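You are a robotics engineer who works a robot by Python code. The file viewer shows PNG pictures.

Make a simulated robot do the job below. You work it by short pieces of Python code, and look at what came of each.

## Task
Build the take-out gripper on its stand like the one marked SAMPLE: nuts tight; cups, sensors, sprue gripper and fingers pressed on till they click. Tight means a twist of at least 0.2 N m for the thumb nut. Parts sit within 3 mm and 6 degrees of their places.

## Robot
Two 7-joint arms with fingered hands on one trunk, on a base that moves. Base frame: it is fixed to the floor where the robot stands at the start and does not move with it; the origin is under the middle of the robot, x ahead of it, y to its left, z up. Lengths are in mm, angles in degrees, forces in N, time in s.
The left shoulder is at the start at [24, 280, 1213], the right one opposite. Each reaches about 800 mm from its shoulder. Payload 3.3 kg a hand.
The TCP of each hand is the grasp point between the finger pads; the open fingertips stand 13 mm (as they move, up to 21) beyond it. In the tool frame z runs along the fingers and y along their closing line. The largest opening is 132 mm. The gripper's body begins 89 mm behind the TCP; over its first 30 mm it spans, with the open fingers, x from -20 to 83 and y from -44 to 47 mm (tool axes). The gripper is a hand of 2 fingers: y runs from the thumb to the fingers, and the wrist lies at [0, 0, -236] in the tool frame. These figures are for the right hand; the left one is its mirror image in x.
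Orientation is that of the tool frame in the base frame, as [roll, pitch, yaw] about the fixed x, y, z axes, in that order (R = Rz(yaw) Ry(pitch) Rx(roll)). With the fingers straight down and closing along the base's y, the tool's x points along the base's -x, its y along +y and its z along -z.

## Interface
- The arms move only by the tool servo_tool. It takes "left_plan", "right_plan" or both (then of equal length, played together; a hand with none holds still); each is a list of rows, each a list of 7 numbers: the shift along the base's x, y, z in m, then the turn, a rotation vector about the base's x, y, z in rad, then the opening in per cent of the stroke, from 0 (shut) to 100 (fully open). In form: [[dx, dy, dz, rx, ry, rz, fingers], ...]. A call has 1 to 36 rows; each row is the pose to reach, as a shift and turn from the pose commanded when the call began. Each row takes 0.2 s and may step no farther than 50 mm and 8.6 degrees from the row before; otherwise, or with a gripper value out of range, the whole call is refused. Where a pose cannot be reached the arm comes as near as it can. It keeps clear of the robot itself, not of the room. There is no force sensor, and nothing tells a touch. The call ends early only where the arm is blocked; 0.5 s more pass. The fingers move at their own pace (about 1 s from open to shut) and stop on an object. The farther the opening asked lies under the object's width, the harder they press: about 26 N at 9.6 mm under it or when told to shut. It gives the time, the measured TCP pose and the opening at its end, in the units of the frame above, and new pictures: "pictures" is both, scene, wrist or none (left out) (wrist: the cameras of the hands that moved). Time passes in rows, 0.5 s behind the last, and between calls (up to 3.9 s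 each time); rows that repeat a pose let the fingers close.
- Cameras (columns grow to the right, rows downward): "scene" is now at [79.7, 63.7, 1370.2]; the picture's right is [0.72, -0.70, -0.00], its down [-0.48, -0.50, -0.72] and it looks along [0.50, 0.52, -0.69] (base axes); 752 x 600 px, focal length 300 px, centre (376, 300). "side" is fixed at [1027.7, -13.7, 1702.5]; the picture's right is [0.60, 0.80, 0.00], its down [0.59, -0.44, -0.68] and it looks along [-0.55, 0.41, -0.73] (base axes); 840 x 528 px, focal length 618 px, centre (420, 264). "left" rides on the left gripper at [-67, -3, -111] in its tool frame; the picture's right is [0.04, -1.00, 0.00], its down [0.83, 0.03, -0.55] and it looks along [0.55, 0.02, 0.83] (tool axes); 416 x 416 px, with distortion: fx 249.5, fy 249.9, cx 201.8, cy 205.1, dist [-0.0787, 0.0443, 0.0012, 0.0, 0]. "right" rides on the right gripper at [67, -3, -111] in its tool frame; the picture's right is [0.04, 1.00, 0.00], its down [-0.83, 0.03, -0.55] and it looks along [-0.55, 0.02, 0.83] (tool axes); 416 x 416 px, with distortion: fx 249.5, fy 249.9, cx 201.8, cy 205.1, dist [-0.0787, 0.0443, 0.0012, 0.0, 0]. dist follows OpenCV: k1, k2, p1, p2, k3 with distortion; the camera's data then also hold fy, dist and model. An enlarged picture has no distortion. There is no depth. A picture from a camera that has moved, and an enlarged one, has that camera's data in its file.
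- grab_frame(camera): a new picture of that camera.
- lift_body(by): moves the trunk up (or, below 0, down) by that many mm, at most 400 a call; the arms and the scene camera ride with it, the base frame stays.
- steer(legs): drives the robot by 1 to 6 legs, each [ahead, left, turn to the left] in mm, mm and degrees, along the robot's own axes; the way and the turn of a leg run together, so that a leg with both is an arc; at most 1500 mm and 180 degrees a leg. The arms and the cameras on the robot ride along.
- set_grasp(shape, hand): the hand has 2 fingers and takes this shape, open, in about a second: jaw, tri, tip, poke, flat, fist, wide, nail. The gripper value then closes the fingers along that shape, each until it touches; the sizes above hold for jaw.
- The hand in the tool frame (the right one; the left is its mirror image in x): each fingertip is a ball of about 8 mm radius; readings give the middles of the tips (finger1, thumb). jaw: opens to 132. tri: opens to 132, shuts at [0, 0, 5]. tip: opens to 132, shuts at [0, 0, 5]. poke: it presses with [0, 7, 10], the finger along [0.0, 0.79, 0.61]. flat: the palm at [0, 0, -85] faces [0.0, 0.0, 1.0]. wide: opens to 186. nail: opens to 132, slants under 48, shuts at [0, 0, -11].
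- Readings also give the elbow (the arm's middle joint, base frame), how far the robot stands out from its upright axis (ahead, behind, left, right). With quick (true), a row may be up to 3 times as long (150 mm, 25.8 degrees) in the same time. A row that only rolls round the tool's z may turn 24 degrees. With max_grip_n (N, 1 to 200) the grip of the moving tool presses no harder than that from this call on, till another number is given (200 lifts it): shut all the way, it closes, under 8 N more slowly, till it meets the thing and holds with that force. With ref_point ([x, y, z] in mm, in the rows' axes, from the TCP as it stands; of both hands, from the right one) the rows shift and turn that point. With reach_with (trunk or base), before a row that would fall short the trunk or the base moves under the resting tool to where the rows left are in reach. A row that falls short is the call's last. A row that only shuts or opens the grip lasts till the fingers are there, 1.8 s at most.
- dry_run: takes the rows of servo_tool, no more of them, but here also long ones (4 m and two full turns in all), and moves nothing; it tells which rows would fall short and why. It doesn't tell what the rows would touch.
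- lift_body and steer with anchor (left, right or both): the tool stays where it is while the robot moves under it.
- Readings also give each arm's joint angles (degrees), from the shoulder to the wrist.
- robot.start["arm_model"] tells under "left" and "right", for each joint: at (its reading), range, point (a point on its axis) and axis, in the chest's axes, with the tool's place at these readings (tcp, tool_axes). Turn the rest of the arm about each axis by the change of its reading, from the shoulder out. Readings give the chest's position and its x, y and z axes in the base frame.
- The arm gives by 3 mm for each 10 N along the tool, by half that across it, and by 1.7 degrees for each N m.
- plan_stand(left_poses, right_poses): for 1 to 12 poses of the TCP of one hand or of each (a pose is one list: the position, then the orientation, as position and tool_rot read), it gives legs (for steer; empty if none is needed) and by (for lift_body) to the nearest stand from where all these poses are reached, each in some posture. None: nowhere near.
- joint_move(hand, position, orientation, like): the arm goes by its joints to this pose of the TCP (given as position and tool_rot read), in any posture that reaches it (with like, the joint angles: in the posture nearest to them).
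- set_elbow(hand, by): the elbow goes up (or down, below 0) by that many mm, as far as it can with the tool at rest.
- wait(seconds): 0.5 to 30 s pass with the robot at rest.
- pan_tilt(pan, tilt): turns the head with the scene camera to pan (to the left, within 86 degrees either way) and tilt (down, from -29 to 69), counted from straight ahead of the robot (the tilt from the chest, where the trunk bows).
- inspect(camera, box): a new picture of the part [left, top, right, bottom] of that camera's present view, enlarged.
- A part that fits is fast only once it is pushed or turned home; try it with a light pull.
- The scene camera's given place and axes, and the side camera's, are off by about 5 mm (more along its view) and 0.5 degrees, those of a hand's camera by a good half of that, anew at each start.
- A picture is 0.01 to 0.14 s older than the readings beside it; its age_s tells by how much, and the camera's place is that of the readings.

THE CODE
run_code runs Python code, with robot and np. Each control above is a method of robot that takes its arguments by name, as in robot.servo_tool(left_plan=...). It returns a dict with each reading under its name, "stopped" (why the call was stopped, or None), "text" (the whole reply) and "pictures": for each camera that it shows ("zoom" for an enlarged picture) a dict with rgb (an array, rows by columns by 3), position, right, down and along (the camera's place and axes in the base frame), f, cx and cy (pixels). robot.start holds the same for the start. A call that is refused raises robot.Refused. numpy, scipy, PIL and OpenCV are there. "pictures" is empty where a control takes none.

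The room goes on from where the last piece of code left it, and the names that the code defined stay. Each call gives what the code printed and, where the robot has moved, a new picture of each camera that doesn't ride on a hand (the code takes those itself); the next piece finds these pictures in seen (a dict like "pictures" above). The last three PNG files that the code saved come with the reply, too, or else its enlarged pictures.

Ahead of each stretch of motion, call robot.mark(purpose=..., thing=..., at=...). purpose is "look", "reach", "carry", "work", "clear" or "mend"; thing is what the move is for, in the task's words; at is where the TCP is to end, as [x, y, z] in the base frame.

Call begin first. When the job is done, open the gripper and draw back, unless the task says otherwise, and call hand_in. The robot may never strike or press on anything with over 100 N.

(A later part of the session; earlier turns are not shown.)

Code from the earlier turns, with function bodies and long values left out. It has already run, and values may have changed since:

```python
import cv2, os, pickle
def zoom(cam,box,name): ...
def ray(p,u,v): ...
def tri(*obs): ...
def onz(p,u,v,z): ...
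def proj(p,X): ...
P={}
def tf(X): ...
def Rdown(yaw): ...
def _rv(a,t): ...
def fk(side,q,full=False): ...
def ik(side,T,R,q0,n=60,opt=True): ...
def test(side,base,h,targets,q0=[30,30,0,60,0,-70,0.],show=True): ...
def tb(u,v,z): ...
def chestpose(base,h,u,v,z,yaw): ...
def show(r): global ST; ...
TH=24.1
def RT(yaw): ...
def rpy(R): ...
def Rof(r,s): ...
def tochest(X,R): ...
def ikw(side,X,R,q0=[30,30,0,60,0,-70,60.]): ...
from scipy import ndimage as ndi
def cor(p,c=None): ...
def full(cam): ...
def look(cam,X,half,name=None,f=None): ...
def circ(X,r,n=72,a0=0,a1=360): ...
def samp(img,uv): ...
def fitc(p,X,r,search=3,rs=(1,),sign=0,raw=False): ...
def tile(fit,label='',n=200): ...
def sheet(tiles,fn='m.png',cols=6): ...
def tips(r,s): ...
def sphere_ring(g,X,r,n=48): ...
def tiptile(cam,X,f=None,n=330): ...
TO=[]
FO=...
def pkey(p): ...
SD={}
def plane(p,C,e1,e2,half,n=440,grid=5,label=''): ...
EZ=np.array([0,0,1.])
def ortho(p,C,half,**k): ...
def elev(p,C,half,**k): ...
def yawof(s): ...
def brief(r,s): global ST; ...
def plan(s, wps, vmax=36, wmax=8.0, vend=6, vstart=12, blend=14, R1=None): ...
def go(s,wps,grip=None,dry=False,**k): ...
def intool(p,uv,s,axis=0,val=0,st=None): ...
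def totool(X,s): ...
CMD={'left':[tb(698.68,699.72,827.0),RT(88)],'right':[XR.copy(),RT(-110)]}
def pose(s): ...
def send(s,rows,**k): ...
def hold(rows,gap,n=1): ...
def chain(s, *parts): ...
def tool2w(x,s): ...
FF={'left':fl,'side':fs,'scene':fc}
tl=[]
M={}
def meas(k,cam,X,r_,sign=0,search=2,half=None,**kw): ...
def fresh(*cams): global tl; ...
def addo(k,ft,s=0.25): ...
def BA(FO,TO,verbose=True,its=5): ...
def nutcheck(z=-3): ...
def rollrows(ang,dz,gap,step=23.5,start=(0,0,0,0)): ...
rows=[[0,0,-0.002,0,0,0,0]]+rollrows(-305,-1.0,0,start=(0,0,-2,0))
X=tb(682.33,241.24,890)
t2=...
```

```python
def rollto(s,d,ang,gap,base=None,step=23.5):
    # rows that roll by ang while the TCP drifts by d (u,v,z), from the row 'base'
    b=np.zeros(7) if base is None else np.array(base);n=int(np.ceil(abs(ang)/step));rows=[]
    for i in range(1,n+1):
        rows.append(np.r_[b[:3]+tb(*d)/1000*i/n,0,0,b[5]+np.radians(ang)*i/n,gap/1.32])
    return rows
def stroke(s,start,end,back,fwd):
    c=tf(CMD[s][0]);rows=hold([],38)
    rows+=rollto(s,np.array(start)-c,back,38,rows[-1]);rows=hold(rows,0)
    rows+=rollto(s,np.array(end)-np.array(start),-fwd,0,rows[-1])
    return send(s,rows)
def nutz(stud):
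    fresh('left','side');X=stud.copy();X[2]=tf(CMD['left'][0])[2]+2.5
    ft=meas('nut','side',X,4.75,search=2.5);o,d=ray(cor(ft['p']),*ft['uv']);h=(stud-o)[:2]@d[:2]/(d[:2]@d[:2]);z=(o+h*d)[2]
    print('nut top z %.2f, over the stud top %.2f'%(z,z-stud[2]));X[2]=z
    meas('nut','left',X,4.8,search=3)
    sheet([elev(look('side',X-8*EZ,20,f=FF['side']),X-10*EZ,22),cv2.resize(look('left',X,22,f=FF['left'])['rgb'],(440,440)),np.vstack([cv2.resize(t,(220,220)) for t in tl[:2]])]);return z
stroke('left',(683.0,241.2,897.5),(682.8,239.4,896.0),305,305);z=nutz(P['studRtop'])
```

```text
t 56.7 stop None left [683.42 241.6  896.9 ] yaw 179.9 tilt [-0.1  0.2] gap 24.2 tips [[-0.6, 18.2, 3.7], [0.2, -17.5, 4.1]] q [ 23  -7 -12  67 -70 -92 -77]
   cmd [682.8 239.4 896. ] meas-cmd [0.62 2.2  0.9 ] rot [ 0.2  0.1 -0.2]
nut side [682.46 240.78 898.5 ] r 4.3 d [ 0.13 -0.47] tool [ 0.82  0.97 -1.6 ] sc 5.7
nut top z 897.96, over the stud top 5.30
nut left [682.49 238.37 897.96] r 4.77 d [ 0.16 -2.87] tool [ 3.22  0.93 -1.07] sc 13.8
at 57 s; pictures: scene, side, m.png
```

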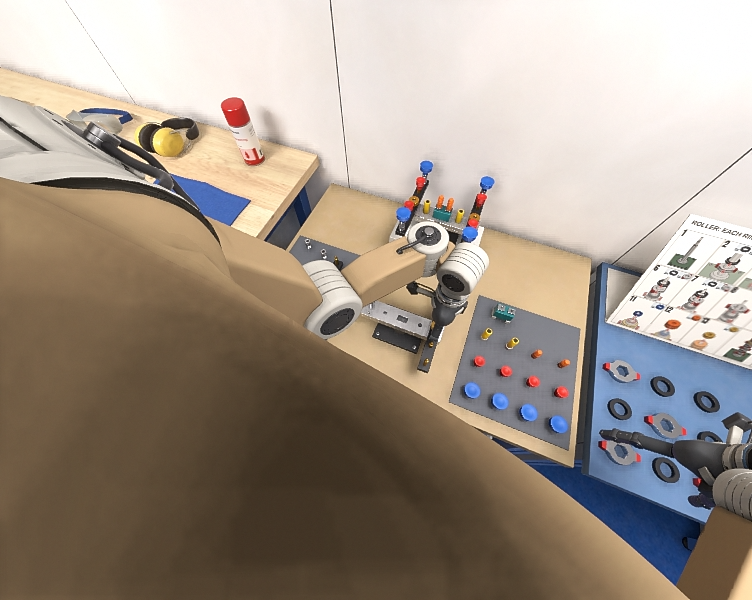

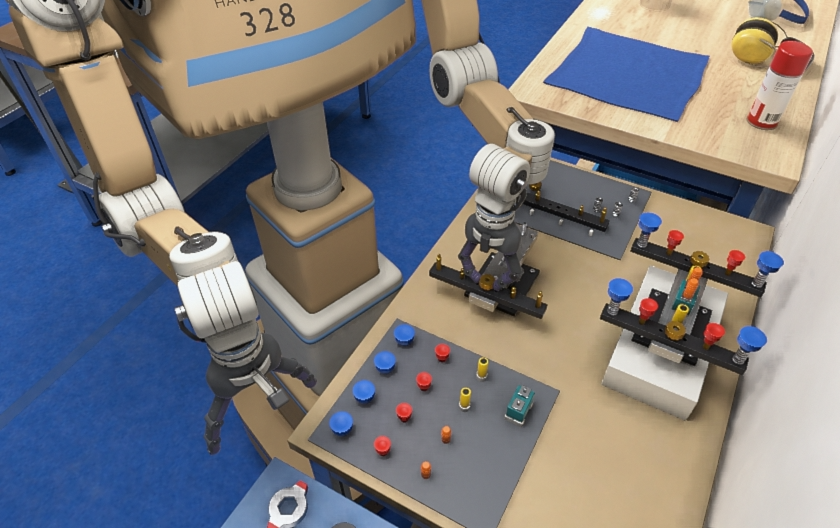

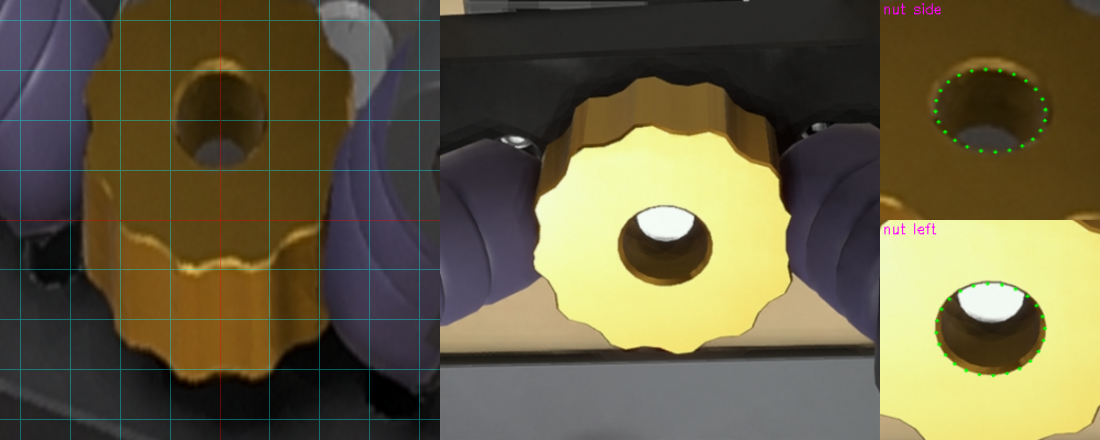

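```python
stroke('left',(683.0,241.0,896.4),(682.8,239.2,895.2),305,305);z=nutz(P['studRtop'])
stroke('left',(683.0,241.0,895.4),(682.8,239.2,894.2),305,305);z=nutz(P['studRtop'])
```

```text
t 64.6 stop None left [683.48 240.26 894.  ] yaw 179.5 tilt [-0.2  0.1] gap 23.3 tips [[0.3, 17.6, 5.1], [0.2, -19.0, 3.9]] q [ 23  -7 -12  66 -71 -91 -76]
   cmd [682.8 239.2 895.2] meas-cmd [ 0.68  1.06 -1.2 ] rot [ 0.1  0.2 -0.6]
nut side [682.3  241.21 897.7 ] r 4.81 d [-0.03 -0.03] tool [-0.95  1.2  -3.69] sc 5.2
nut top z 897.68, over the stud top 5.02
nut left [682.71 238.8  897.68] r 4.77 d [ 0.38 -2.44] tool [ 1.46  0.77 -3.68] sc 14.0
t 72.4 stop None left [682.63 240.31 893.6 ] yaw 179.9 tilt [-0.2  0.2] gap 21.6 tips [[0.3, 17.6, 5.1], [0.2, -19.0, 3.9]] q [ 23  -6 -13  66 -70 -90 -75]
   cmd [682.8 239.2 894.2] meas-cmd [-0.17  1.11 -0.6 ] rot [ 0.2  0.2 -0.2]
nut side [682.19 241.11 896.7 ] r 4.83 d [-0.14 -0.14] tool [-0.81  0.45 -3.1 ] sc 5.0
nut top z 896.61, over the stud top 3.95
nut left [683.6  237.98 896.61] r 4.86 d [ 1.27 -3.26] tool [ 2.32 -0.97 -3.02] sc 14.2
at 72 s; pictures: scene, side, m.png
```

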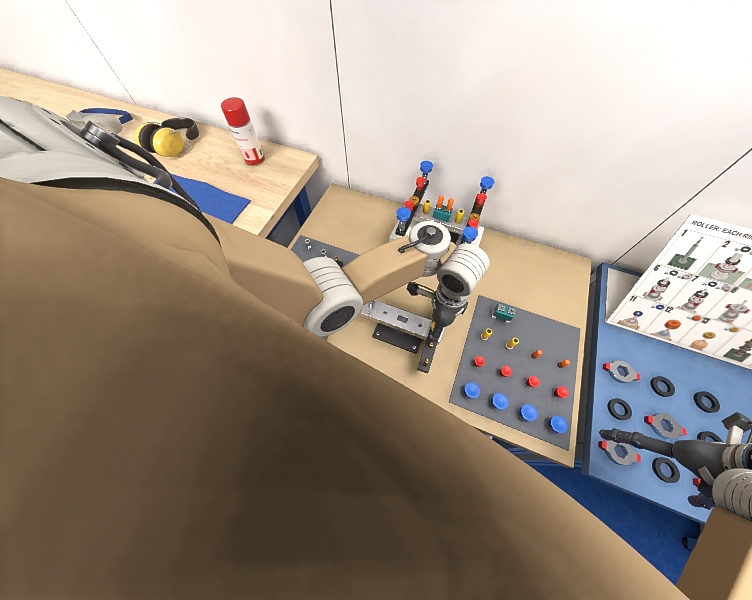

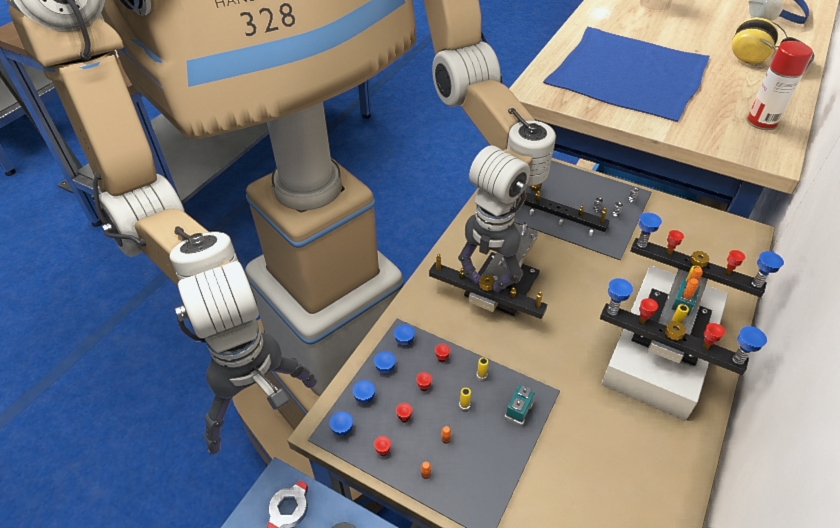

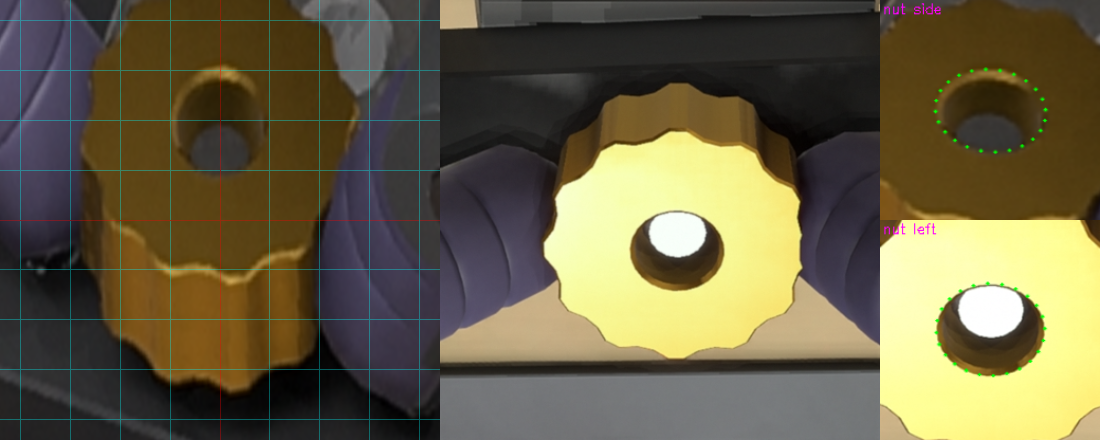

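```python
stroke('left',(683.0,240.8,894.6),(683.2,238.2,893.5),305,305);z=nutz(P['studRtop'])
print(ST['text'].split('left joints')[1][:70])
def phase(ft):
    g=cor(ft['p']);img=ndi.gaussian_filter(ft['p']['rgb'].astype(float),(1,1,0));out=[]
    a=np.arange(360)
    v=np.mean([samp(img,proj(g,circ(ft['X'],r,360))).sum(-1) for r in (13.2,13.5,13.8)],0)
    c=np.sum((v-v.mean())*np.exp(-12j*np.radians(a)));return (-np.degrees(np.angle(c))/12)%30,abs(c)/360
def nutphase():
    X=M['nut','left']['X'];ft=dict(M['nut','left']);ft['p']=look('left',X,20);ph=phase(ft);print('flute phase (table frame) %.1f amp %.1f, rel. to hand %.1f'%(ph[0],ph[1],(ph[0]-yawof('left'))%30))
nutphase()
```

```text
t 80.3 stop None left [683.7 236.1 893. ] yaw -179.9 tilt [-0. -0.] gap 23.3 tips [[0.0, 17.8, 4.2], [-0.8, -17.3, 3.8]] q [ 24  -6 -14  65 -71 -90 -74]
   cmd [683.2 238.2 893.5] meas-cmd [ 0.5 -2.1 -0.5] rot [-0.  0.  0.]
nut side [682.36 240.9  896.  ] r 4.87 d [ 0.03 -0.34] tool [-4.8   1.33 -3.  ] sc 5.2
nut top z 895.62, over the stud top 2.96
nut left [682.95 238.43 895.62] r 4.87 d [ 0.62 -2.81] tool [-2.33  0.75 -2.62] sc 14.9
 allow a turn about the tool's z of: [190.0, -230.0]
trunk travel left
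flute phase (table frame) 15.9 amp 54.3, rel. to hand 15.8
at 80 s; pictures: scene, side, m.png
```

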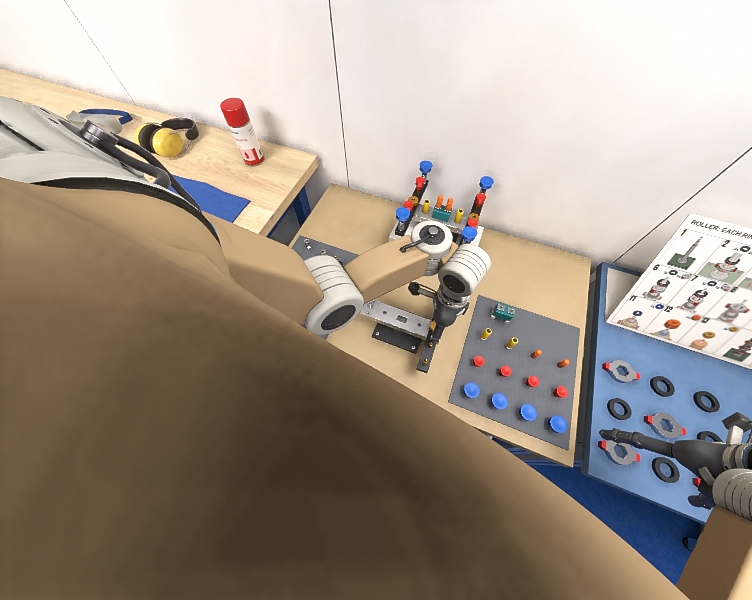

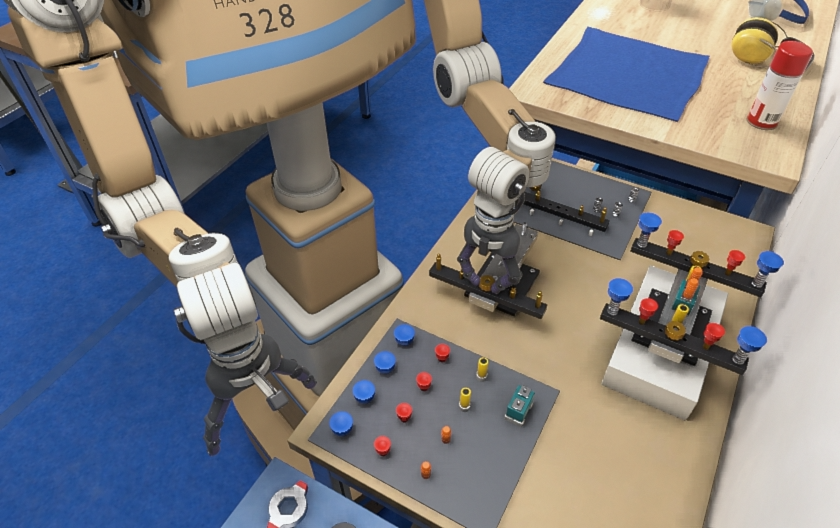

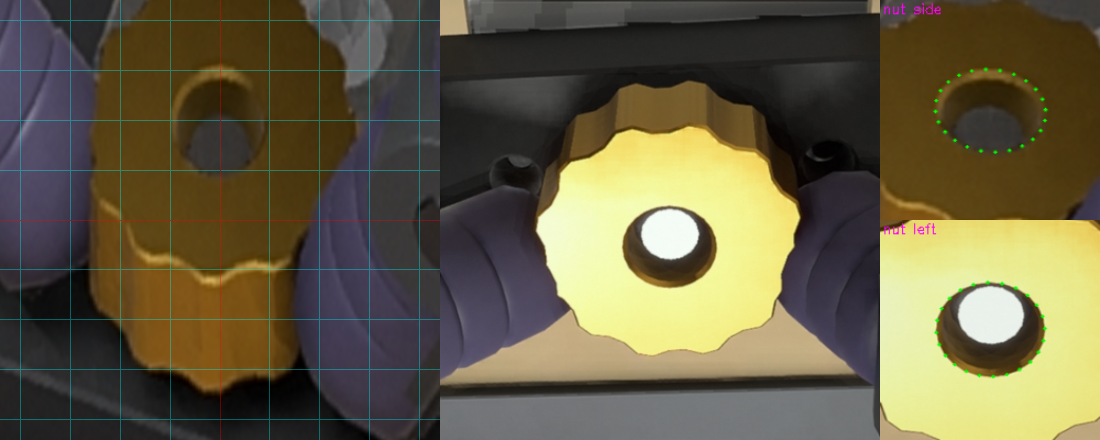

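```python
send('left',rollto('left',(-0.2,0.8,-0.1),-40,0,step=10));z=nutz(P['studRtop']);nutphase()
```

```text
t 81.6 stop None left [674.35 229.88 892.4 ] yaw 139.2 tilt [-0.4 -0.7] gap 18.1 tips [[0.3, 11.6, 3.0], [0.2, -11.1, 0.5]] q [  23   -6  -14   66  -70  -89 -116]
   cmd [683.  239.  893.4] meas-cmd [-8.65 -9.12 -1.  ] rot [-0.67  0.44 -0.9 ]
nut side [679.12 240.68 895.9 ] r 1.83 d [-3.21 -0.56] tool [-11.24   3.44  -3.66] sc 5.8
nut top z 896.57, over the stud top 3.91
nut left [683.38 239.59 896.57] r 4.78 d [ 1.05 -1.65] tool [-13.2   -0.5   -4.36] sc 14.4
flute phase (table frame) 16.7 amp 22.1, rel. to hand 27.5
at 82 s; pictures: scene, side, m.png
```

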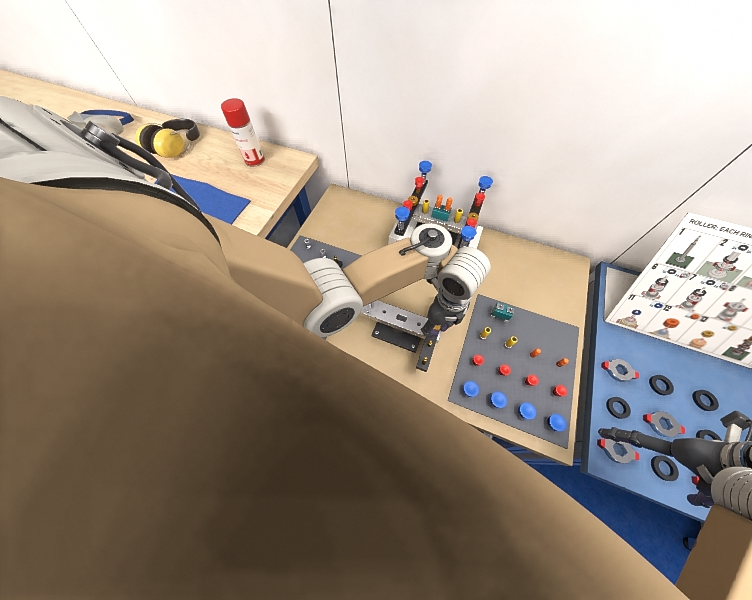

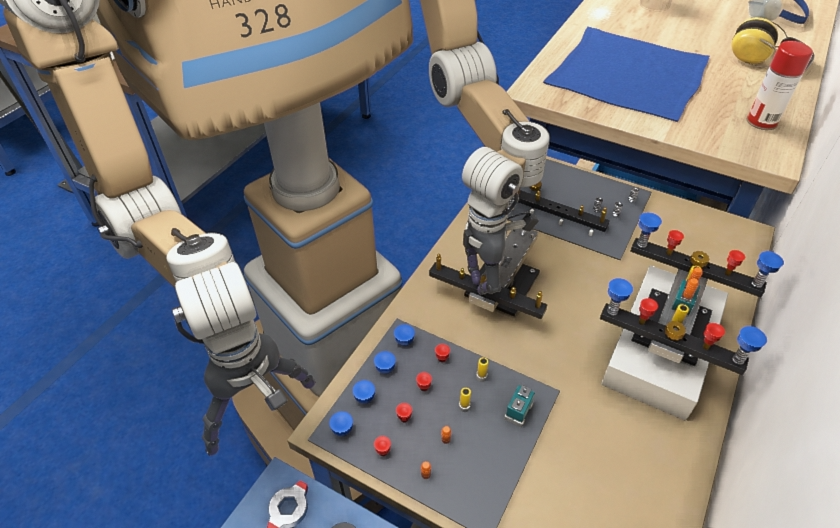

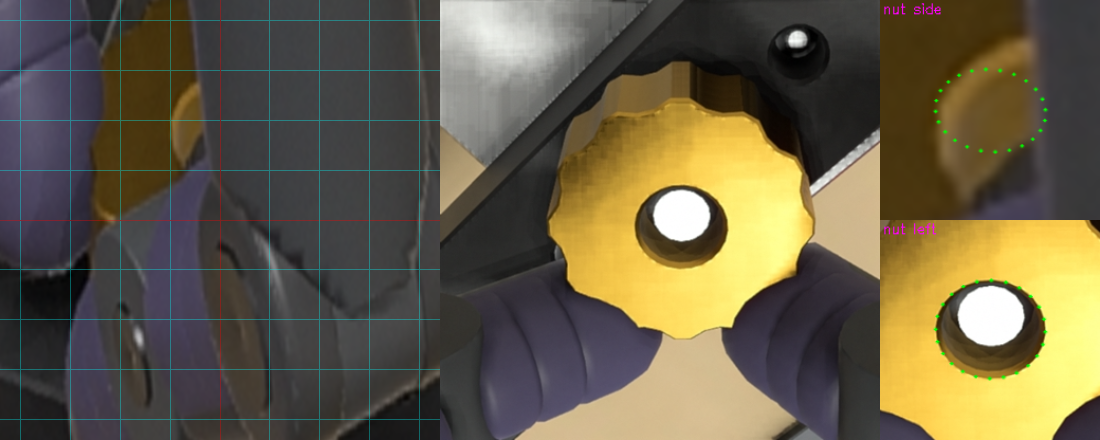

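```python
send('left',hold([],38));fresh('left');X=P['studRtop']+3*EZ;meas('nut','left',X,4.8,search=3);nutphase()
sheet([look('left',X,40)['rgb']])
```

```text
t 82.9 stop None left [682.88 238.66 891.5 ] yaw 139.9 tilt [-0.1  0.1] gap 37.9 tips [[0.6, 27.1, 5.0], [0.0, -28.2, 5.0]] q [  23   -6  -14   66  -70  -90 -115]
   cmd [683.  239.  893.4] meas-cmd [-0.12 -0.34 -1.9 ] rot [ 0.06  0.08 -0.2 ]
nut left [682.39 239.38 895.66] r 4.86 d [ 0.06 -1.86] tool [-0.23  0.84 -4.16] sc 14.1
flute phase (table frame) 17.1 amp 45.4, rel. to hand 27.2
at 83 s; pictures: scene, side, m.png
```

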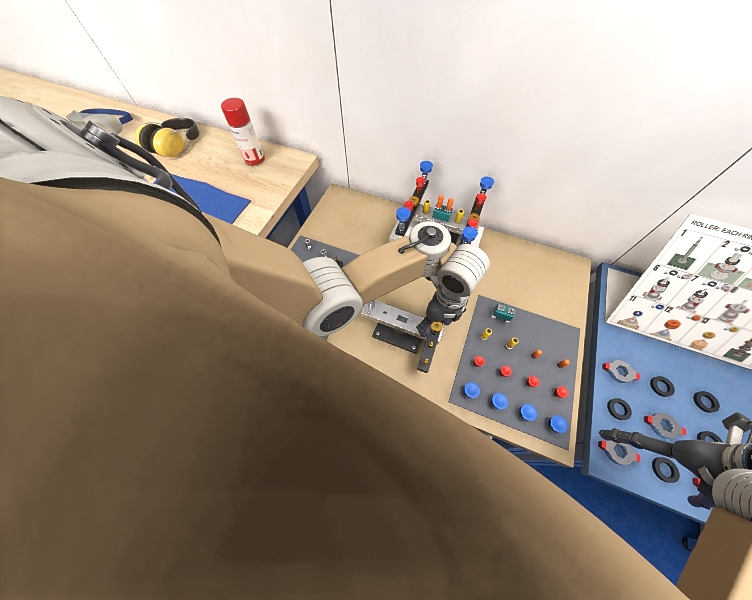

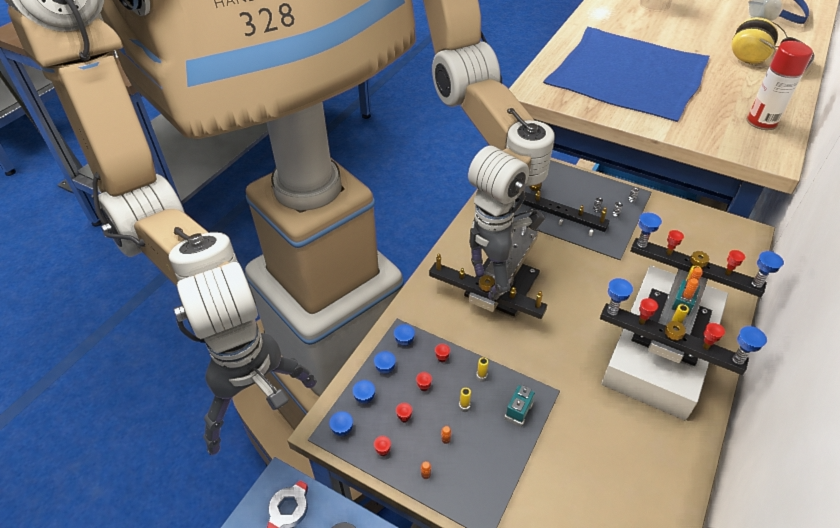

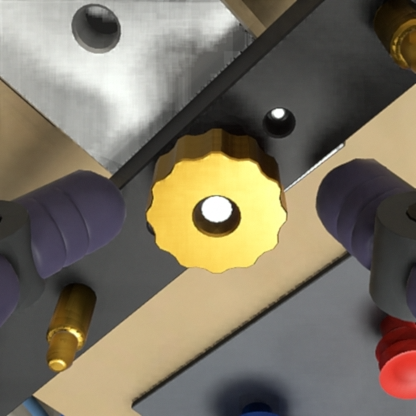

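```python
rows=hold([],0);rows+=rollto('left',(0,0,0),-12,0,rows[-1],step=4)
send('left',rows);fresh('left');X=P['studRtop']+3*EZ;meas('nut','left',X,4.8,search=4);nutphase()
sheet([look('left',X,40)['rgb']])
```

```text
t 85.5 stop None left [682.91 238.98 891.1 ] yaw 128.5 tilt [-0.2 -0.1] gap 22.7 tips [[-0.5, 19.1, 5.4], [0.2, -17.8, 4.4]] q [  23   -6  -13   66  -70  -90 -126]
   cmd [683.  239.  893.4] meas-cmd [-0.09 -0.02 -2.3 ] rot [-0.12  0.16  0.4 ]
nut left [682.53 239.09 895.66] r 4.86 d [ 0.2  -2.15] tool [ 0.24  0.32 -4.56] sc 13.4
flute phase (table frame) 16.4 amp 37.9, rel. to hand 7.9
at 86 s; pictures: scene, side, m.png
```

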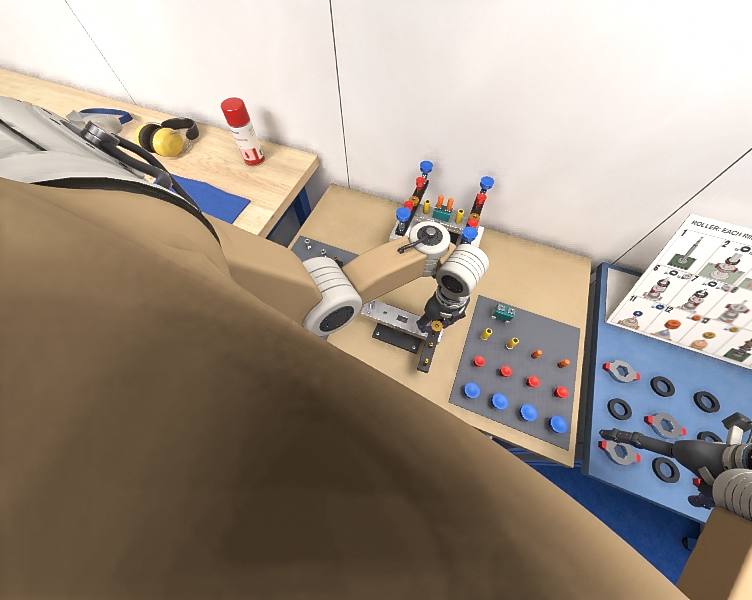

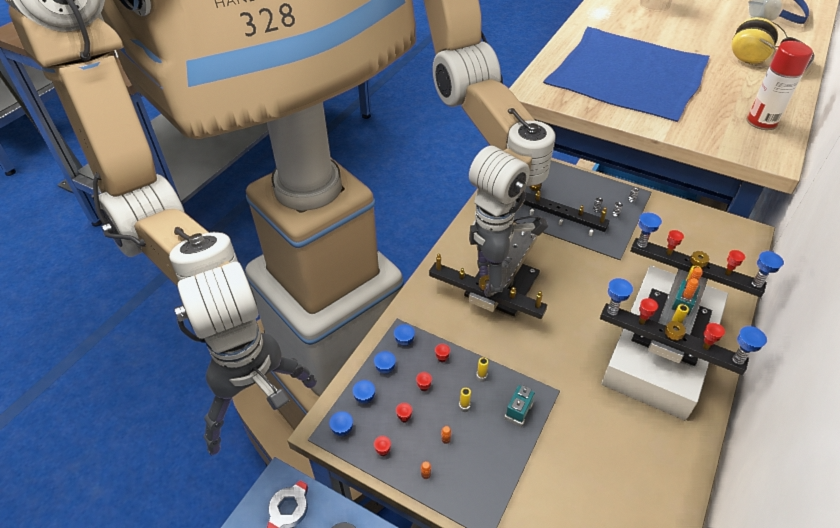

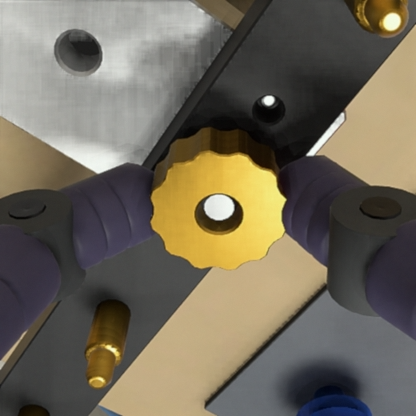

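```python
def cyaw(s):
    y=CMD[s][1][:,1];return (np.degrees(np.arctan2(y[1],y[0]))-TH+180)%360-180
robot.mark(purpose='clear',thing='thumb nut',at=list(tb(683,239,925)))
send('left',hold([],38))
robot.mark(purpose='reach',thing='second cross bar',at=list(tb(702.2,566.2,820)))
dy=270.2-cyaw('left');print(dy)
go('left',[(683,239,930,0,38),(690,400,930,dy*.55,38),(702.2,566.2,900,dy,38),(702.2,566.2,836,dy,38)],blend=22)
fresh('left','side')
for k,r_ in (('B_hole',4.95),('B_hf',3.35),('B_hb',3.35)): meas(k,'left',P[k],r_,sign=-1,search=3.5)
tl.append(cv2.resize(look('left',P['B_hole'],50)['rgb'],(200,200)));sheet(tl)
```

```text
t 87.2 stop None left [682.81 239.24 891.8 ] yaw 128.2 tilt [-0.1 -0.2] gap 39.1 tips [[-0.1, 27.3, 4.9], [-0.4, -28.0, 4.2]] q [  23   -6  -13   66  -71  -90 -127]
   cmd [683.  239.  893.4] meas-cmd [-0.19  0.24 -1.6 ] rot [-0.2  0.1  0.1]
142.09999999999997
t 93.9 stop None left [702.31 566.18 834.9 ] yaw -89.7 tilt [0.1 0.1] gap 38.6 tips [[-0.1, 27.3, 4.9], [-0.4, -28.0, 4.2]] q [   0   -1   31   87    9  -86 -109]
   cmd [702.2 566.2 836. ] meas-cmd [ 0.11 -0.02 -1.1 ] rot [ 0.1 -0.1  0.1]
B_hole left [705.02 564.58 818.93] r 4.91 d [ 2.82 -1.59] tool [ 2.68  1.65 15.97] sc 7.6
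B_hf left [687.19 564.57 818.89] r 3.35 d [ 2.95 -1.57] tool [-15.15   1.56  15.98] sc 9.1
B_hb left [723.   564.57 818.8 ] r 3.32 d [ 2.87 -1.57] tool [20.66  1.74 16.13] sc 7.9
at 94 s; pictures: scene, side, m.png
```

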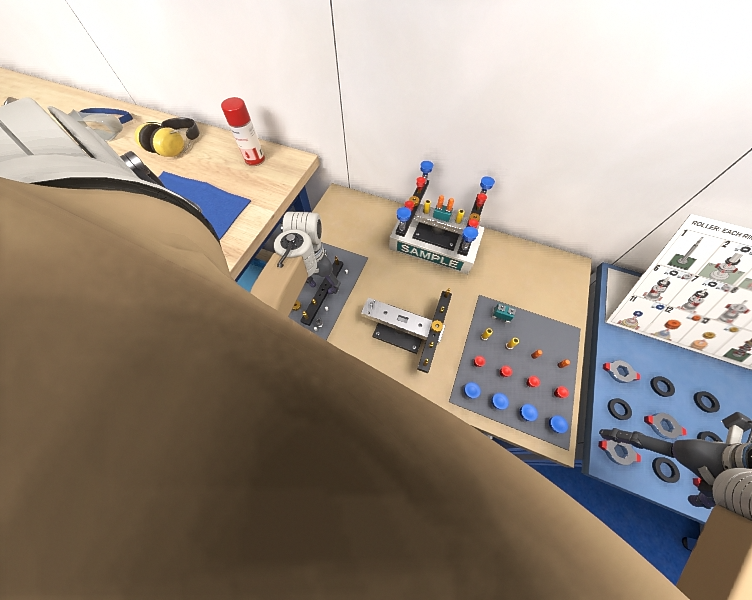

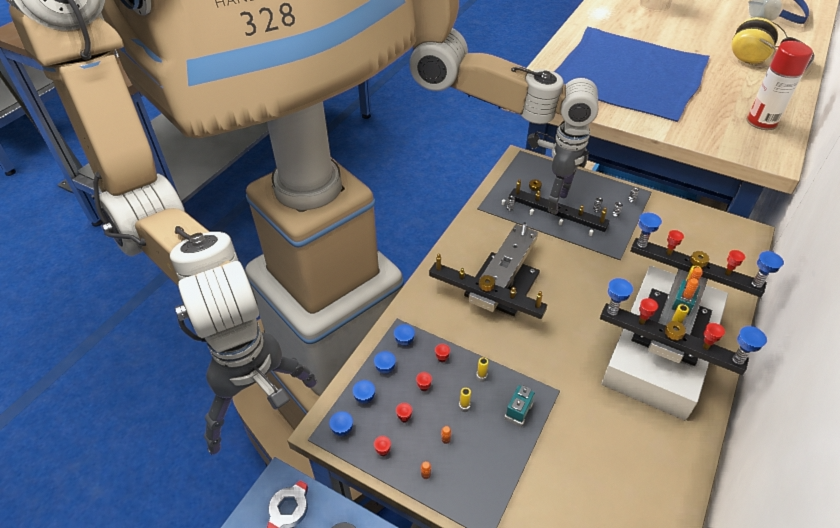

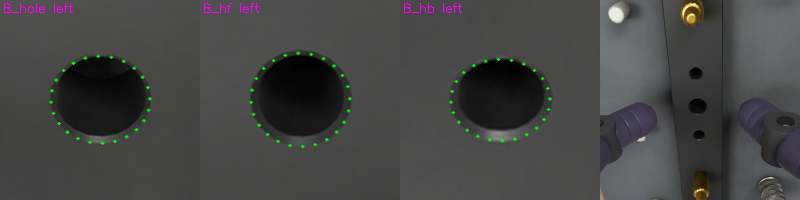

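```python
for k in ('B_hole','B_hf','B_hb'): addo(k,M[k,'left'],.15)
P['nutR']=P['studRtop']+3*EZ;addo('nutR',M['nut','left'],.15)
fresh('side','scene')
for c in ('side','scene'): addo('nutR',meas('nutR',c,P['nutR'],4.8,search=1),.3)
TO=[(X,p,uv,(1.5 if p['cam'] in('left',) else s)) for X,p,uv,s in TO]
BA(FO,TO,2)
for k in ('nut1','B_hole','studRtop','nutR','studLtop','holeR','holeL'):print(k,tf(P[k]),SD[k])
def rel(k,cam='left',z=None,s='left'):
    ft=M[k,cam];return totool(onz(cor(ft['p']),*ft['uv'],P[k][2] if z is None else z),s)
for k in ('B_hole','B_hf','B_hb'):print(k,rel(k))
sheet(tl)
```

```text
nutR side [682.2  241.31 895.66] r 4.85 d [-0.13  0.07] tool [-21.7  324.65 -61.37] sc 5.3
nutR scene [682.42 241.01 895.66] r 4.75 d [ 0.09 -0.23] tool [-21.48 324.95 -61.37] sc 12.8
scene [-0.51  1.65 -1.76 -0.07 -0.1  -0.05] [1.56 1.76 0.81 0.13 0.1  0.09]
side [-1.31 -2.5   5.9  -0.15 -0.19  0.22] [2.16 2.09 1.68 0.11 0.11 0.1 ]
left [ 1.06 -1.13 -0.56  0.02  0.11  0.13] [0.63 0.68 0.8  0.19 0.18 0.15]
right [-0.19 -0.2  -0.39  0.01 -0.01 -0.04] [0.83 0.71 0.85 0.24 0.23 0.21]
rms 0.30628277934431913 bad []
('left', np.float64(348.6), np.float64(777.9), np.float64(947.0)) [ 0.37 -0.65 -0.13  0.02  0.01  0.  ]
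('left', np.float64(389.2), np.float64(909.5), np.float64(951.5)) [ 0.07  0.23 -0.1  -0.01  0.   -0.  ]
('left', np.float64(421.6), np.float64(921.8), np.float64(961.2)) [ 0.09 -0.51  0.16  0.02 -0.   -0.  ]
('left', np.float64(427.2), np.float64(924.5), np.float64(1061.8)) [ 0.51  0.14 -0.01 -0.01  0.02  0.01]
('left', np.float64(560.5), np.float64(554.8), np.float64(1004.3)) [-0.6   0.23 -0.01 -0.01 -0.01 -0.  ]
('left', np.float64(574.3), np.float64(550.0), np.float64(1029.7)) [-0.12  0.15 -0.14 -0.   -0.01  0.  ]
('right', np.float64(629.5), np.float64(72.7), np.float64(1069.7)) [0. 0. 0. 0. 0. 0.]
('scene', np.float64(79.7), np.float64(63.7), np.float64(1370.2)) [-0.18 -0.2   0.01  0.04 -0.03 -0.01]
('scene', np.float64(234.8), np.float64(399.8), np.float64(1545.9)) [-0.03  0.13  0.06 -0.02 -0.01  0.  ]
('scene', np.float64(234.9), np.float64(399.2), np.float64(1546.1)) [ 0.19 -0.09 -0.03  0.02  0.03 -0.01]
('scene', np.float64(235.8), np.float64(398.0), np.float64(1545.6)) [-0.07  0.03  0.01 -0.01 -0.01  0.  ]
('scene', np.float64(244.8), np.float64(420.6), np.float64(1570.3)) [ 0.08  0.15 -0.07 -0.04  0.01  0.01]
nut1 [631.96 612.18 822.47] [0.45 0.44 0.87]
B_hole [703.32 565.6  819.29] [0.37 0.39 0.81]
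studRtop [683.25 240.65 893.13] [0.44 0.44 0.78]
nutR [683.47 239.91 897.02] [0.51 0.49 0.91]
studLtop [682.9  408.17 892.97] [0.55 0.68 1.02]
holeR [683.41 278.51 865.43] [0.59 0.61 1.02]
holeL [682.98 370.16 865.63] [0.49 0.57 0.93]
B_hole [ 1.76  1.05 15.61]
B_hf [-16.16   0.97  15.51]
B_hb [19.76  1.14 15.74]
at 94 s; pictures: m.png
```

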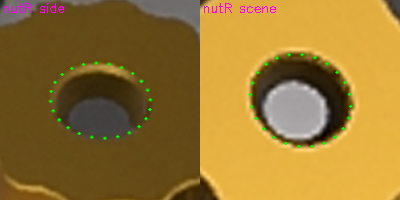

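```python
send('left',chain('left',('go',[(704.2,565.0,830,0,38),(704.2,565.0,820.6,0,38)],dict(vmax=10,blend=3)),('grip',0,1)))
robot.mark(purpose='carry',thing='second cross bar',at=list(tb(683,408.2,879)))
go('left',[(704.2,565.0,880,0,0),(697,530,920,0,0),(683,438,920,0,0)],blend=22,vstart=8)
fresh('left','side','scene')
for k,x,r_ in [('h0',(0,0,0.3),4.95),('hb',(-18,0,0.3),3.35),('hf',(18,0,0.3),3.35)]:
    meas(k,'left',tool2w(x,'left'),r_,search=2.5)
meas('studLtop','left',P['studLtop'],2.9);meas('holeL','left',P['holeL'],5.3);meas('holeR','left',P['holeR'],5.3)
meas('studLtop','side',P['studLtop'],2.9);meas('studLtop','scene',P['studLtop'],2.9)
for k,x in [('Lb',(94,0,0.3-37.2)),('Lf',(-94,0,0.3-37.2))]:
    X=tool2w(x,'left');tl.append(elev(look('side',X,12,f=FF['side']),X,10,n=200,grid=2,label=k))
tl.append(cv2.resize(look('left',tool2w((0,0,10),'left'),70)['rgb'],(200,200)));sheet(tl)
```

```text
t 96.0 stop None left [703.49 565.65 819.9 ] yaw -89.7 tilt [0.1 0.1] gap 22.6 tips [[0.4, 17.1, 5.2], [0.2, -19.5, 4.3]] q [   1   -1   31   82    8  -82 -109]
   cmd [704.2 565.  820.6] meas-cmd [-0.71  0.65 -0.7 ] rot [ 0.1 -0.1  0.1]
t 98.3 stop None left [682.81 437.86 920.5 ] yaw -89.7 tilt [0.2 0.2] gap 22.6 tips [[0.4, 17.1, 5.2], [0.2, -19.5, 4.3]] q [  -5    4   -1  109   13 -104  -82]
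   cmd [683. 438. 920.] meas-cmd [-0.19 -0.14  0.5 ] rot [ 0.2 -0.2  0.1]
h0 left [681.78 437.11 920.2 ] r 4.9 d [-1.03 -0.74] tool [-1.03  0.74  0.29] sc 6.5
hb left [664.14 437.06 920.14] r 3.32 d [-0.67 -0.7 ] tool [-18.67   0.7    0.3 ] sc 6.9
hf left [699.43 437.08 920.26] r 3.27 d [-1.37 -0.87] tool [16.62  0.87  0.29] sc 5.6
studLtop left [681.08 406.67 892.97] r 2.88 d [-1.82 -1.5 ] tool [-1.99 31.27 27.41] sc 5.0
holeL left [682.45 367.17 865.63] r 5.18 d [-0.53 -2.99] tool [-0.92 70.88 54.62] sc 12.8
holeR left [682.79 277.41 865.43] r 5.48 d [-0.62 -1.11] tool [ -1.05 160.64  54.5 ] sc 1.4
studLtop side [682.92 408.34 892.97] r 2.85 d [0.02 0.17] tool [-0.14 29.61 27.42] sc 7.6
studLtop scene [683.03 407.77 892.97] r 2.88 d [ 0.13 -0.4 ] tool [-0.03 30.18 27.42] sc 6.4
at 98 s; pictures: scene, side, m.png
```

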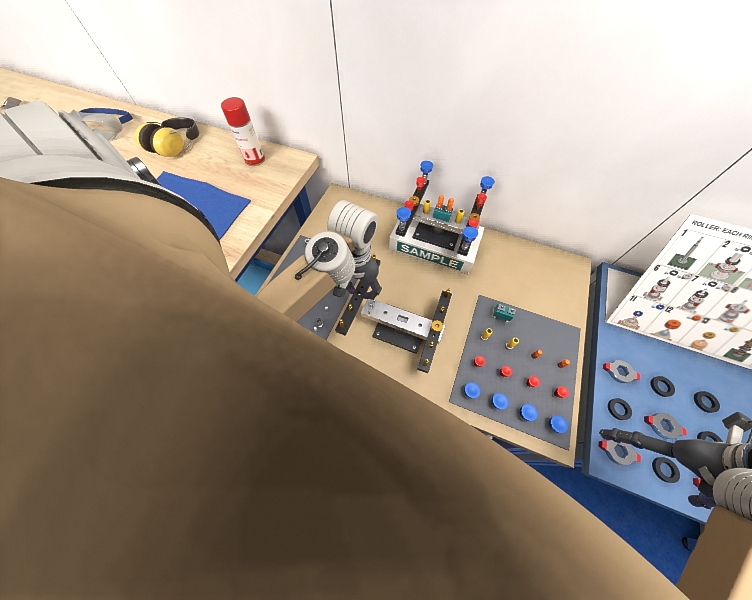

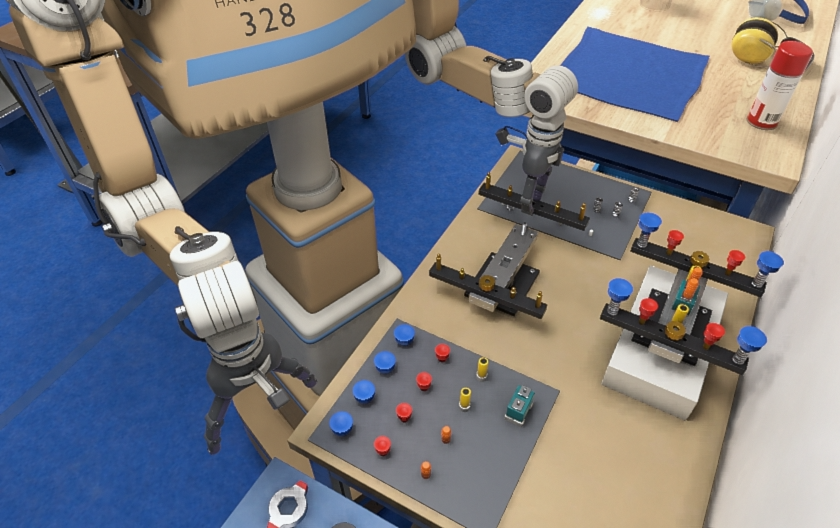

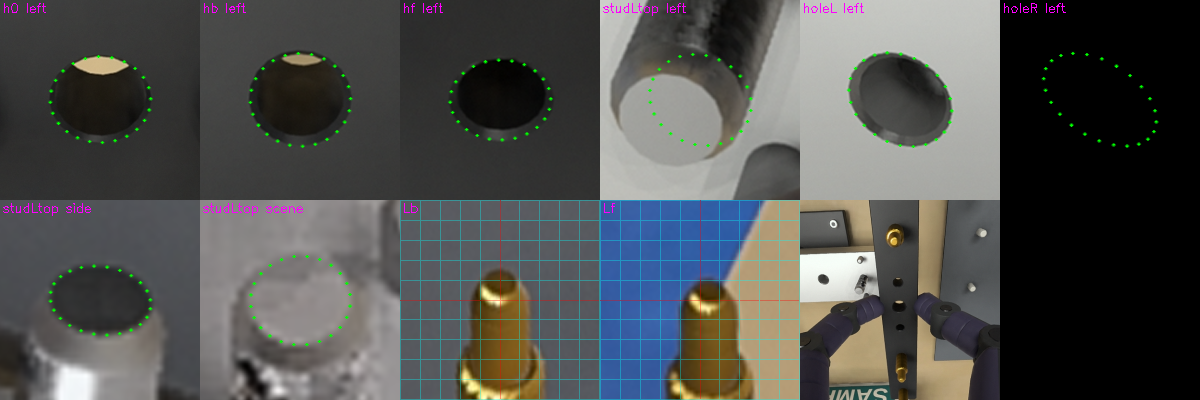

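```python
tl=[]
meas('studLtop','left',P['studLtop']+tb(-.5,-3,0),2.9,search=1);meas('pinLf','left',P['pinLf']+tb(-.5,-3,0),1.2,search=1)
for k,x,r_ in [('h0',(0,0,0.3),4.95),('hb',(-18,0,0.3),3.35),('hf',(18,0,0.3),3.35)]:
    for c in ('side','scene'): meas(k,c,tool2w(x,'left'),r_,search=2.5)
for k,x in [('Lb',(94,0,0.3-37.2)),('Lf',(-94,0,0.3-37.2)),('Sf',(-48,0,0.3-23.8))]:
    X=tool2w(x,'left');tl.append(ortho(look('scene',X,12,f=FF['scene']),X,10,n=200,grid=2,label=k))
sheet(tl)
print(ST['chest position'],ST['chest axes'],ST['robot x, y, heading'])
```

```text
studLtop left [682.25 404.78 892.97] r 2.91 d [-0.15 -0.39] tool [-0.83 33.17 27.41] sc 8.5
pinLf left [664.47 404.48 872.73] r 1.23 d [-0.12 -0.82] tool [-18.68  33.44  47.59] sc 12.6
h0 side [683.13 438.35 920.2 ] r 4.59 d [0.33 0.49] tool [ 0.33 -0.49  0.3 ] sc 5.3
h0 scene [682.24 438.83 920.2 ] r 4.6 d [-0.56  0.97] tool [-0.56 -0.97  0.3 ] sc 7.7
hb side [662.3  440.1  920.14] r 4.4 d [-2.51  2.34] tool [-20.5   -2.35   0.3 ] sc 4.3
hb scene [664.33 438.76 920.14] r 3.08 d [-0.48  0.99] tool [-18.48  -1.     0.3 ] sc 7.7
hf side [701.28 438.54 920.26] r 2.89 d [0.48 0.59] tool [18.48 -0.59  0.3 ] sc 6.5
hf scene [700.33 438.92 920.26] r 3.04 d [-0.48  0.97] tool [17.53 -0.97  0.3 ] sc 7.4
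[179.6, 350.4, 1411.3] [[0.9972, 0.0746, -0.0031], [-0.0746, 0.9972, -0.0001], [0.0031, 0.0003, 1.0]] [176.7, 351.5, 4.5]
at 98 s; pictures: m.png
```

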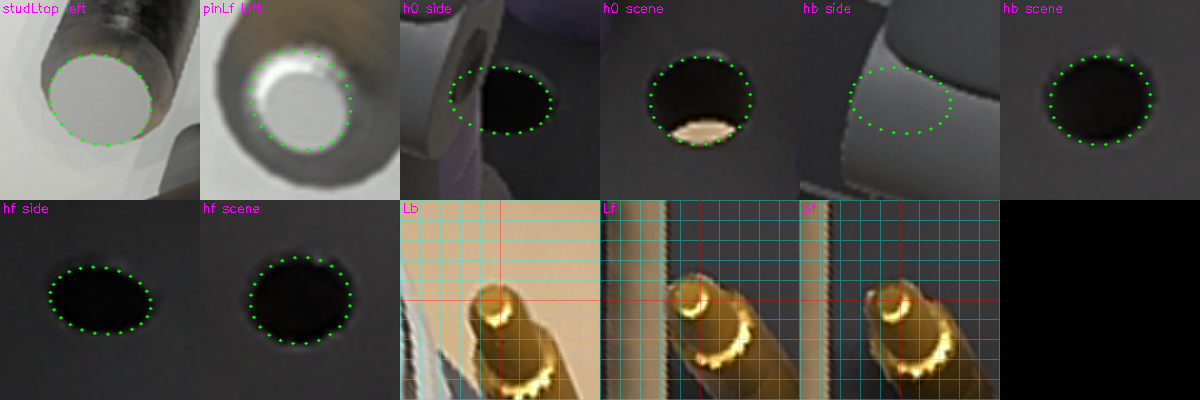

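```python
go('left',[(683.0,406.3,914,0,0),(683.0,406.3,899,0,0)],vmax=14,blend=4,vend=3)
X=tool2w((0,0,0),'left');sheet([look('left',X,35)['rgb'],cv2.resize(look('side',X,50)['rgb'],(662,416))])
```

```text
t 99.6 stop None left [682.69 405.26 906.5 ] yaw -89.7 tilt [0.3 0.3] gap 23.3 tips [[-0.2, 16.4, 4.8], [0.4, -18.1, 3.0]] q [  -3    3   -6  104   13 -101  -76]
   cmd [683.  406.3 899. ] meas-cmd [-0.31 -1.04  7.5 ] rot [ 0.3 -0.3  0.1]
at 100 s; pictures: scene, side, m.png
```

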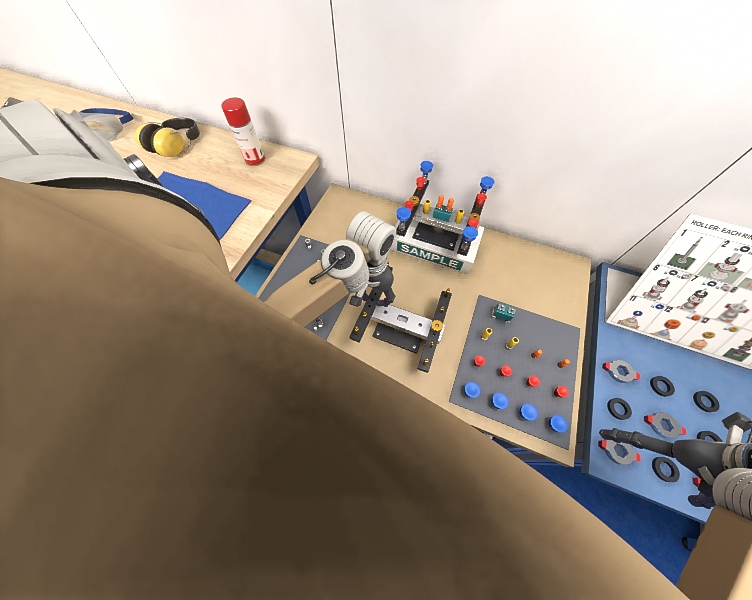

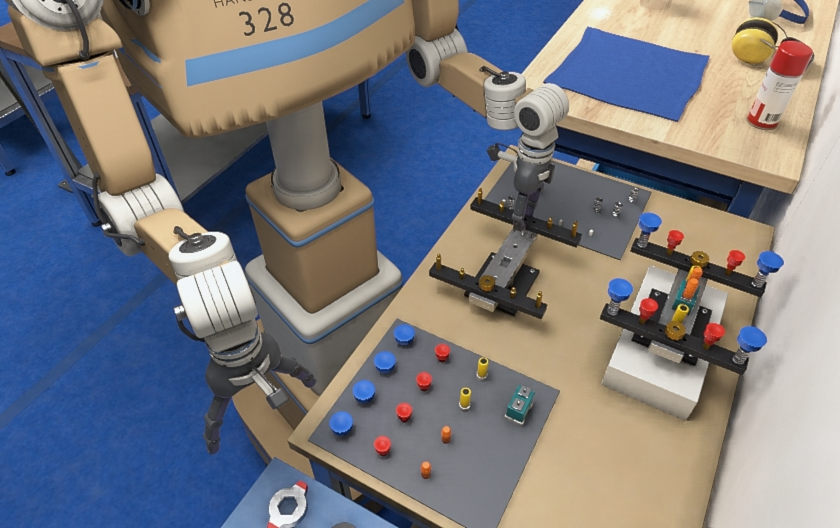

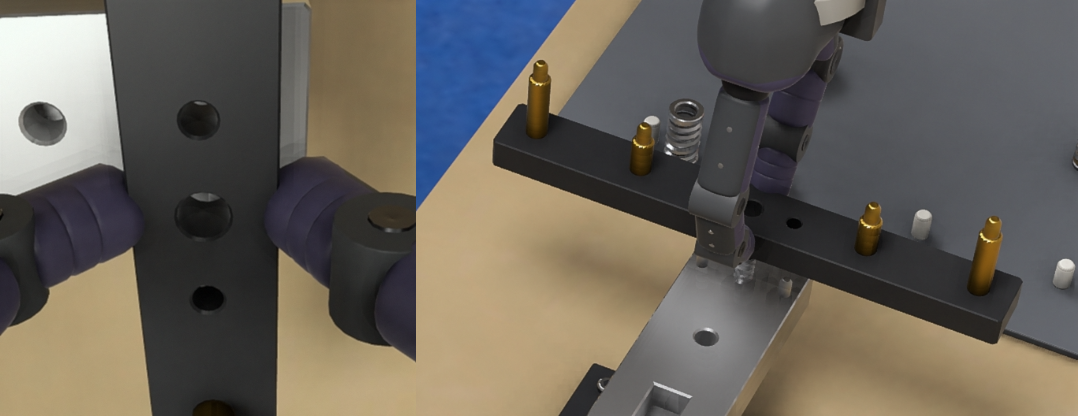

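```python
fresh('left','side','scene')
def trif(k,cams):
    X,e=tri(*[(cor(M[k,c]['p']),*M[k,c]['uv']) for c in cams]);print(' =>',k,tf(X),e);return X
for k,x,r_,cams in [('h0',(0,0,-0.5),4.95,('left','scene')),('hb',(-18,0,-0.5),3.35,('left','scene')),('hf',(18,0,-0.5),3.35,('left','scene','side'))]:
    for c in cams: meas(k,c,tool2w(x,'left'),r_,search=2.5)
trif('hf',('side','scene'))
meas('holeL','left',P['holeL']+tb(-.5,-2,0),5.3);meas('holeL','side',P['holeL'],5.3);meas('holeL','scene',P['holeL'],5.3)
sheet(tl,cols=5)
```

```text
h0 left [683.82 404.02 907.  ] r 5.01 d [ 1.14 -1.24] tool [ 1.13  1.25 -0.5 ] sc 5.5
h0 scene [682.35 405.21 907.  ] r 4.84 d [-0.34 -0.05] tool [-0.34  0.05 -0.5 ] sc 4.9
hb left [665.67 403.94 906.91] r 3.49 d [ 0.98 -1.22] tool [-17.03   1.23  -0.5 ] sc 6.8
hb scene [664.53 405.11 906.91] r 3.26 d [-0.16 -0.05] tool [-18.16   0.05  -0.5 ] sc 7.0
hf left [701.69 404.09 907.09] r 3.31 d [ 1.   -1.26] tool [19.    1.27 -0.5 ] sc 5.6
hf scene [700.24 405.12 907.09] r 3.1 d [-0.45 -0.24] tool [17.55  0.24 -0.5 ] sc 7.3
hf side [701.   404.55 907.09] r 2.97 d [ 0.32 -0.8 ] tool [18.31  0.81 -0.5 ] sc 6.3
 => hf [700.73 405.35 906.26] [0.07, 0.07]
holeL left [684.15 368.96 865.63] r 5.22 d [1.67 0.81] tool [ 1.06 36.52 40.69] sc 11.9
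holeL side [683.24 369.91 865.63] r 5.15 d [ 0.27 -0.25] tool [ 0.16 35.57 40.69] sc 8.1
holeL scene [682.56 370.01 865.63] r 5.12 d [-0.41 -0.15] tool [-0.52 35.47 40.68] sc 11.7
at 100 s; pictures: m.png
```

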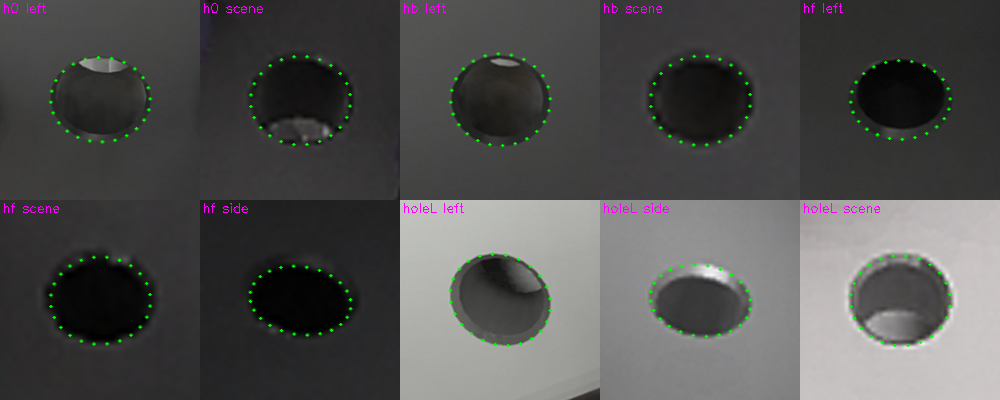

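```python
robot.mark(purpose='mend',thing='second cross bar',at=list(tb(683,408.6,879)))
go('left',[(683.0,406.3,910,0,0),(683.2,408.6,910,0,0),(683.2,408.6,908,0,0)],vmax=5,blend=2,vend=2)
fresh('left','side','scene')
for k,x,r_,cams in [('h0',(0,0,-0.5),4.95,('left','scene')),('hf',(18,0,-0.5),3.35,('scene','side'))]:
    for c in cams: meas(k,c,tool2w(x,'left'),r_,search=2.5)
trif('hf',('side','scene'))
meas('holeL','left',P['holeL']+tb(0,-1,0),5.3)
sheet(tl,cols=5)
```

```text
t 100.7 stop None left [682.37 407.49 908.2 ] yaw -89.5 tilt [0.1 0. ] gap 22.9 tips [[0.1, 16.5, 4.9], [0.4, -18.1, 3.0]] q [  -3    3   -6  105   13 -101  -76]
   cmd [683.2 408.6 908. ] meas-cmd [-0.83 -1.11  0.2 ] rot [ 0.  -0.1  0.3]
h0 left [682.22 406.58 908.7 ] r 4.98 d [-0.15 -0.91] tool [-0.16  0.91 -0.5 ] sc 5.7
h0 scene [682.49 407.35 908.7 ] r 4.74 d [ 0.13 -0.13] tool [ 0.13  0.14 -0.5 ] sc 5.4
hf scene [700.27 407.58 908.73] r 3.09 d [-0.1  -0.06] tool [17.9   0.06 -0.5 ] sc 7.1
hf side [700.54 407.38 908.73] r 2.91 d [ 0.17 -0.26] tool [18.17  0.26 -0.5 ] sc 6.5
 => hf [700.44 407.66 908.44] [0.03, 0.03]
holeL left [682.97 369.17 865.63] r 5.2 d [-0.01  0.01] tool [ 0.19 38.32 42.57] sc 11.9
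at 101 s; pictures: scene, side, m.png
```

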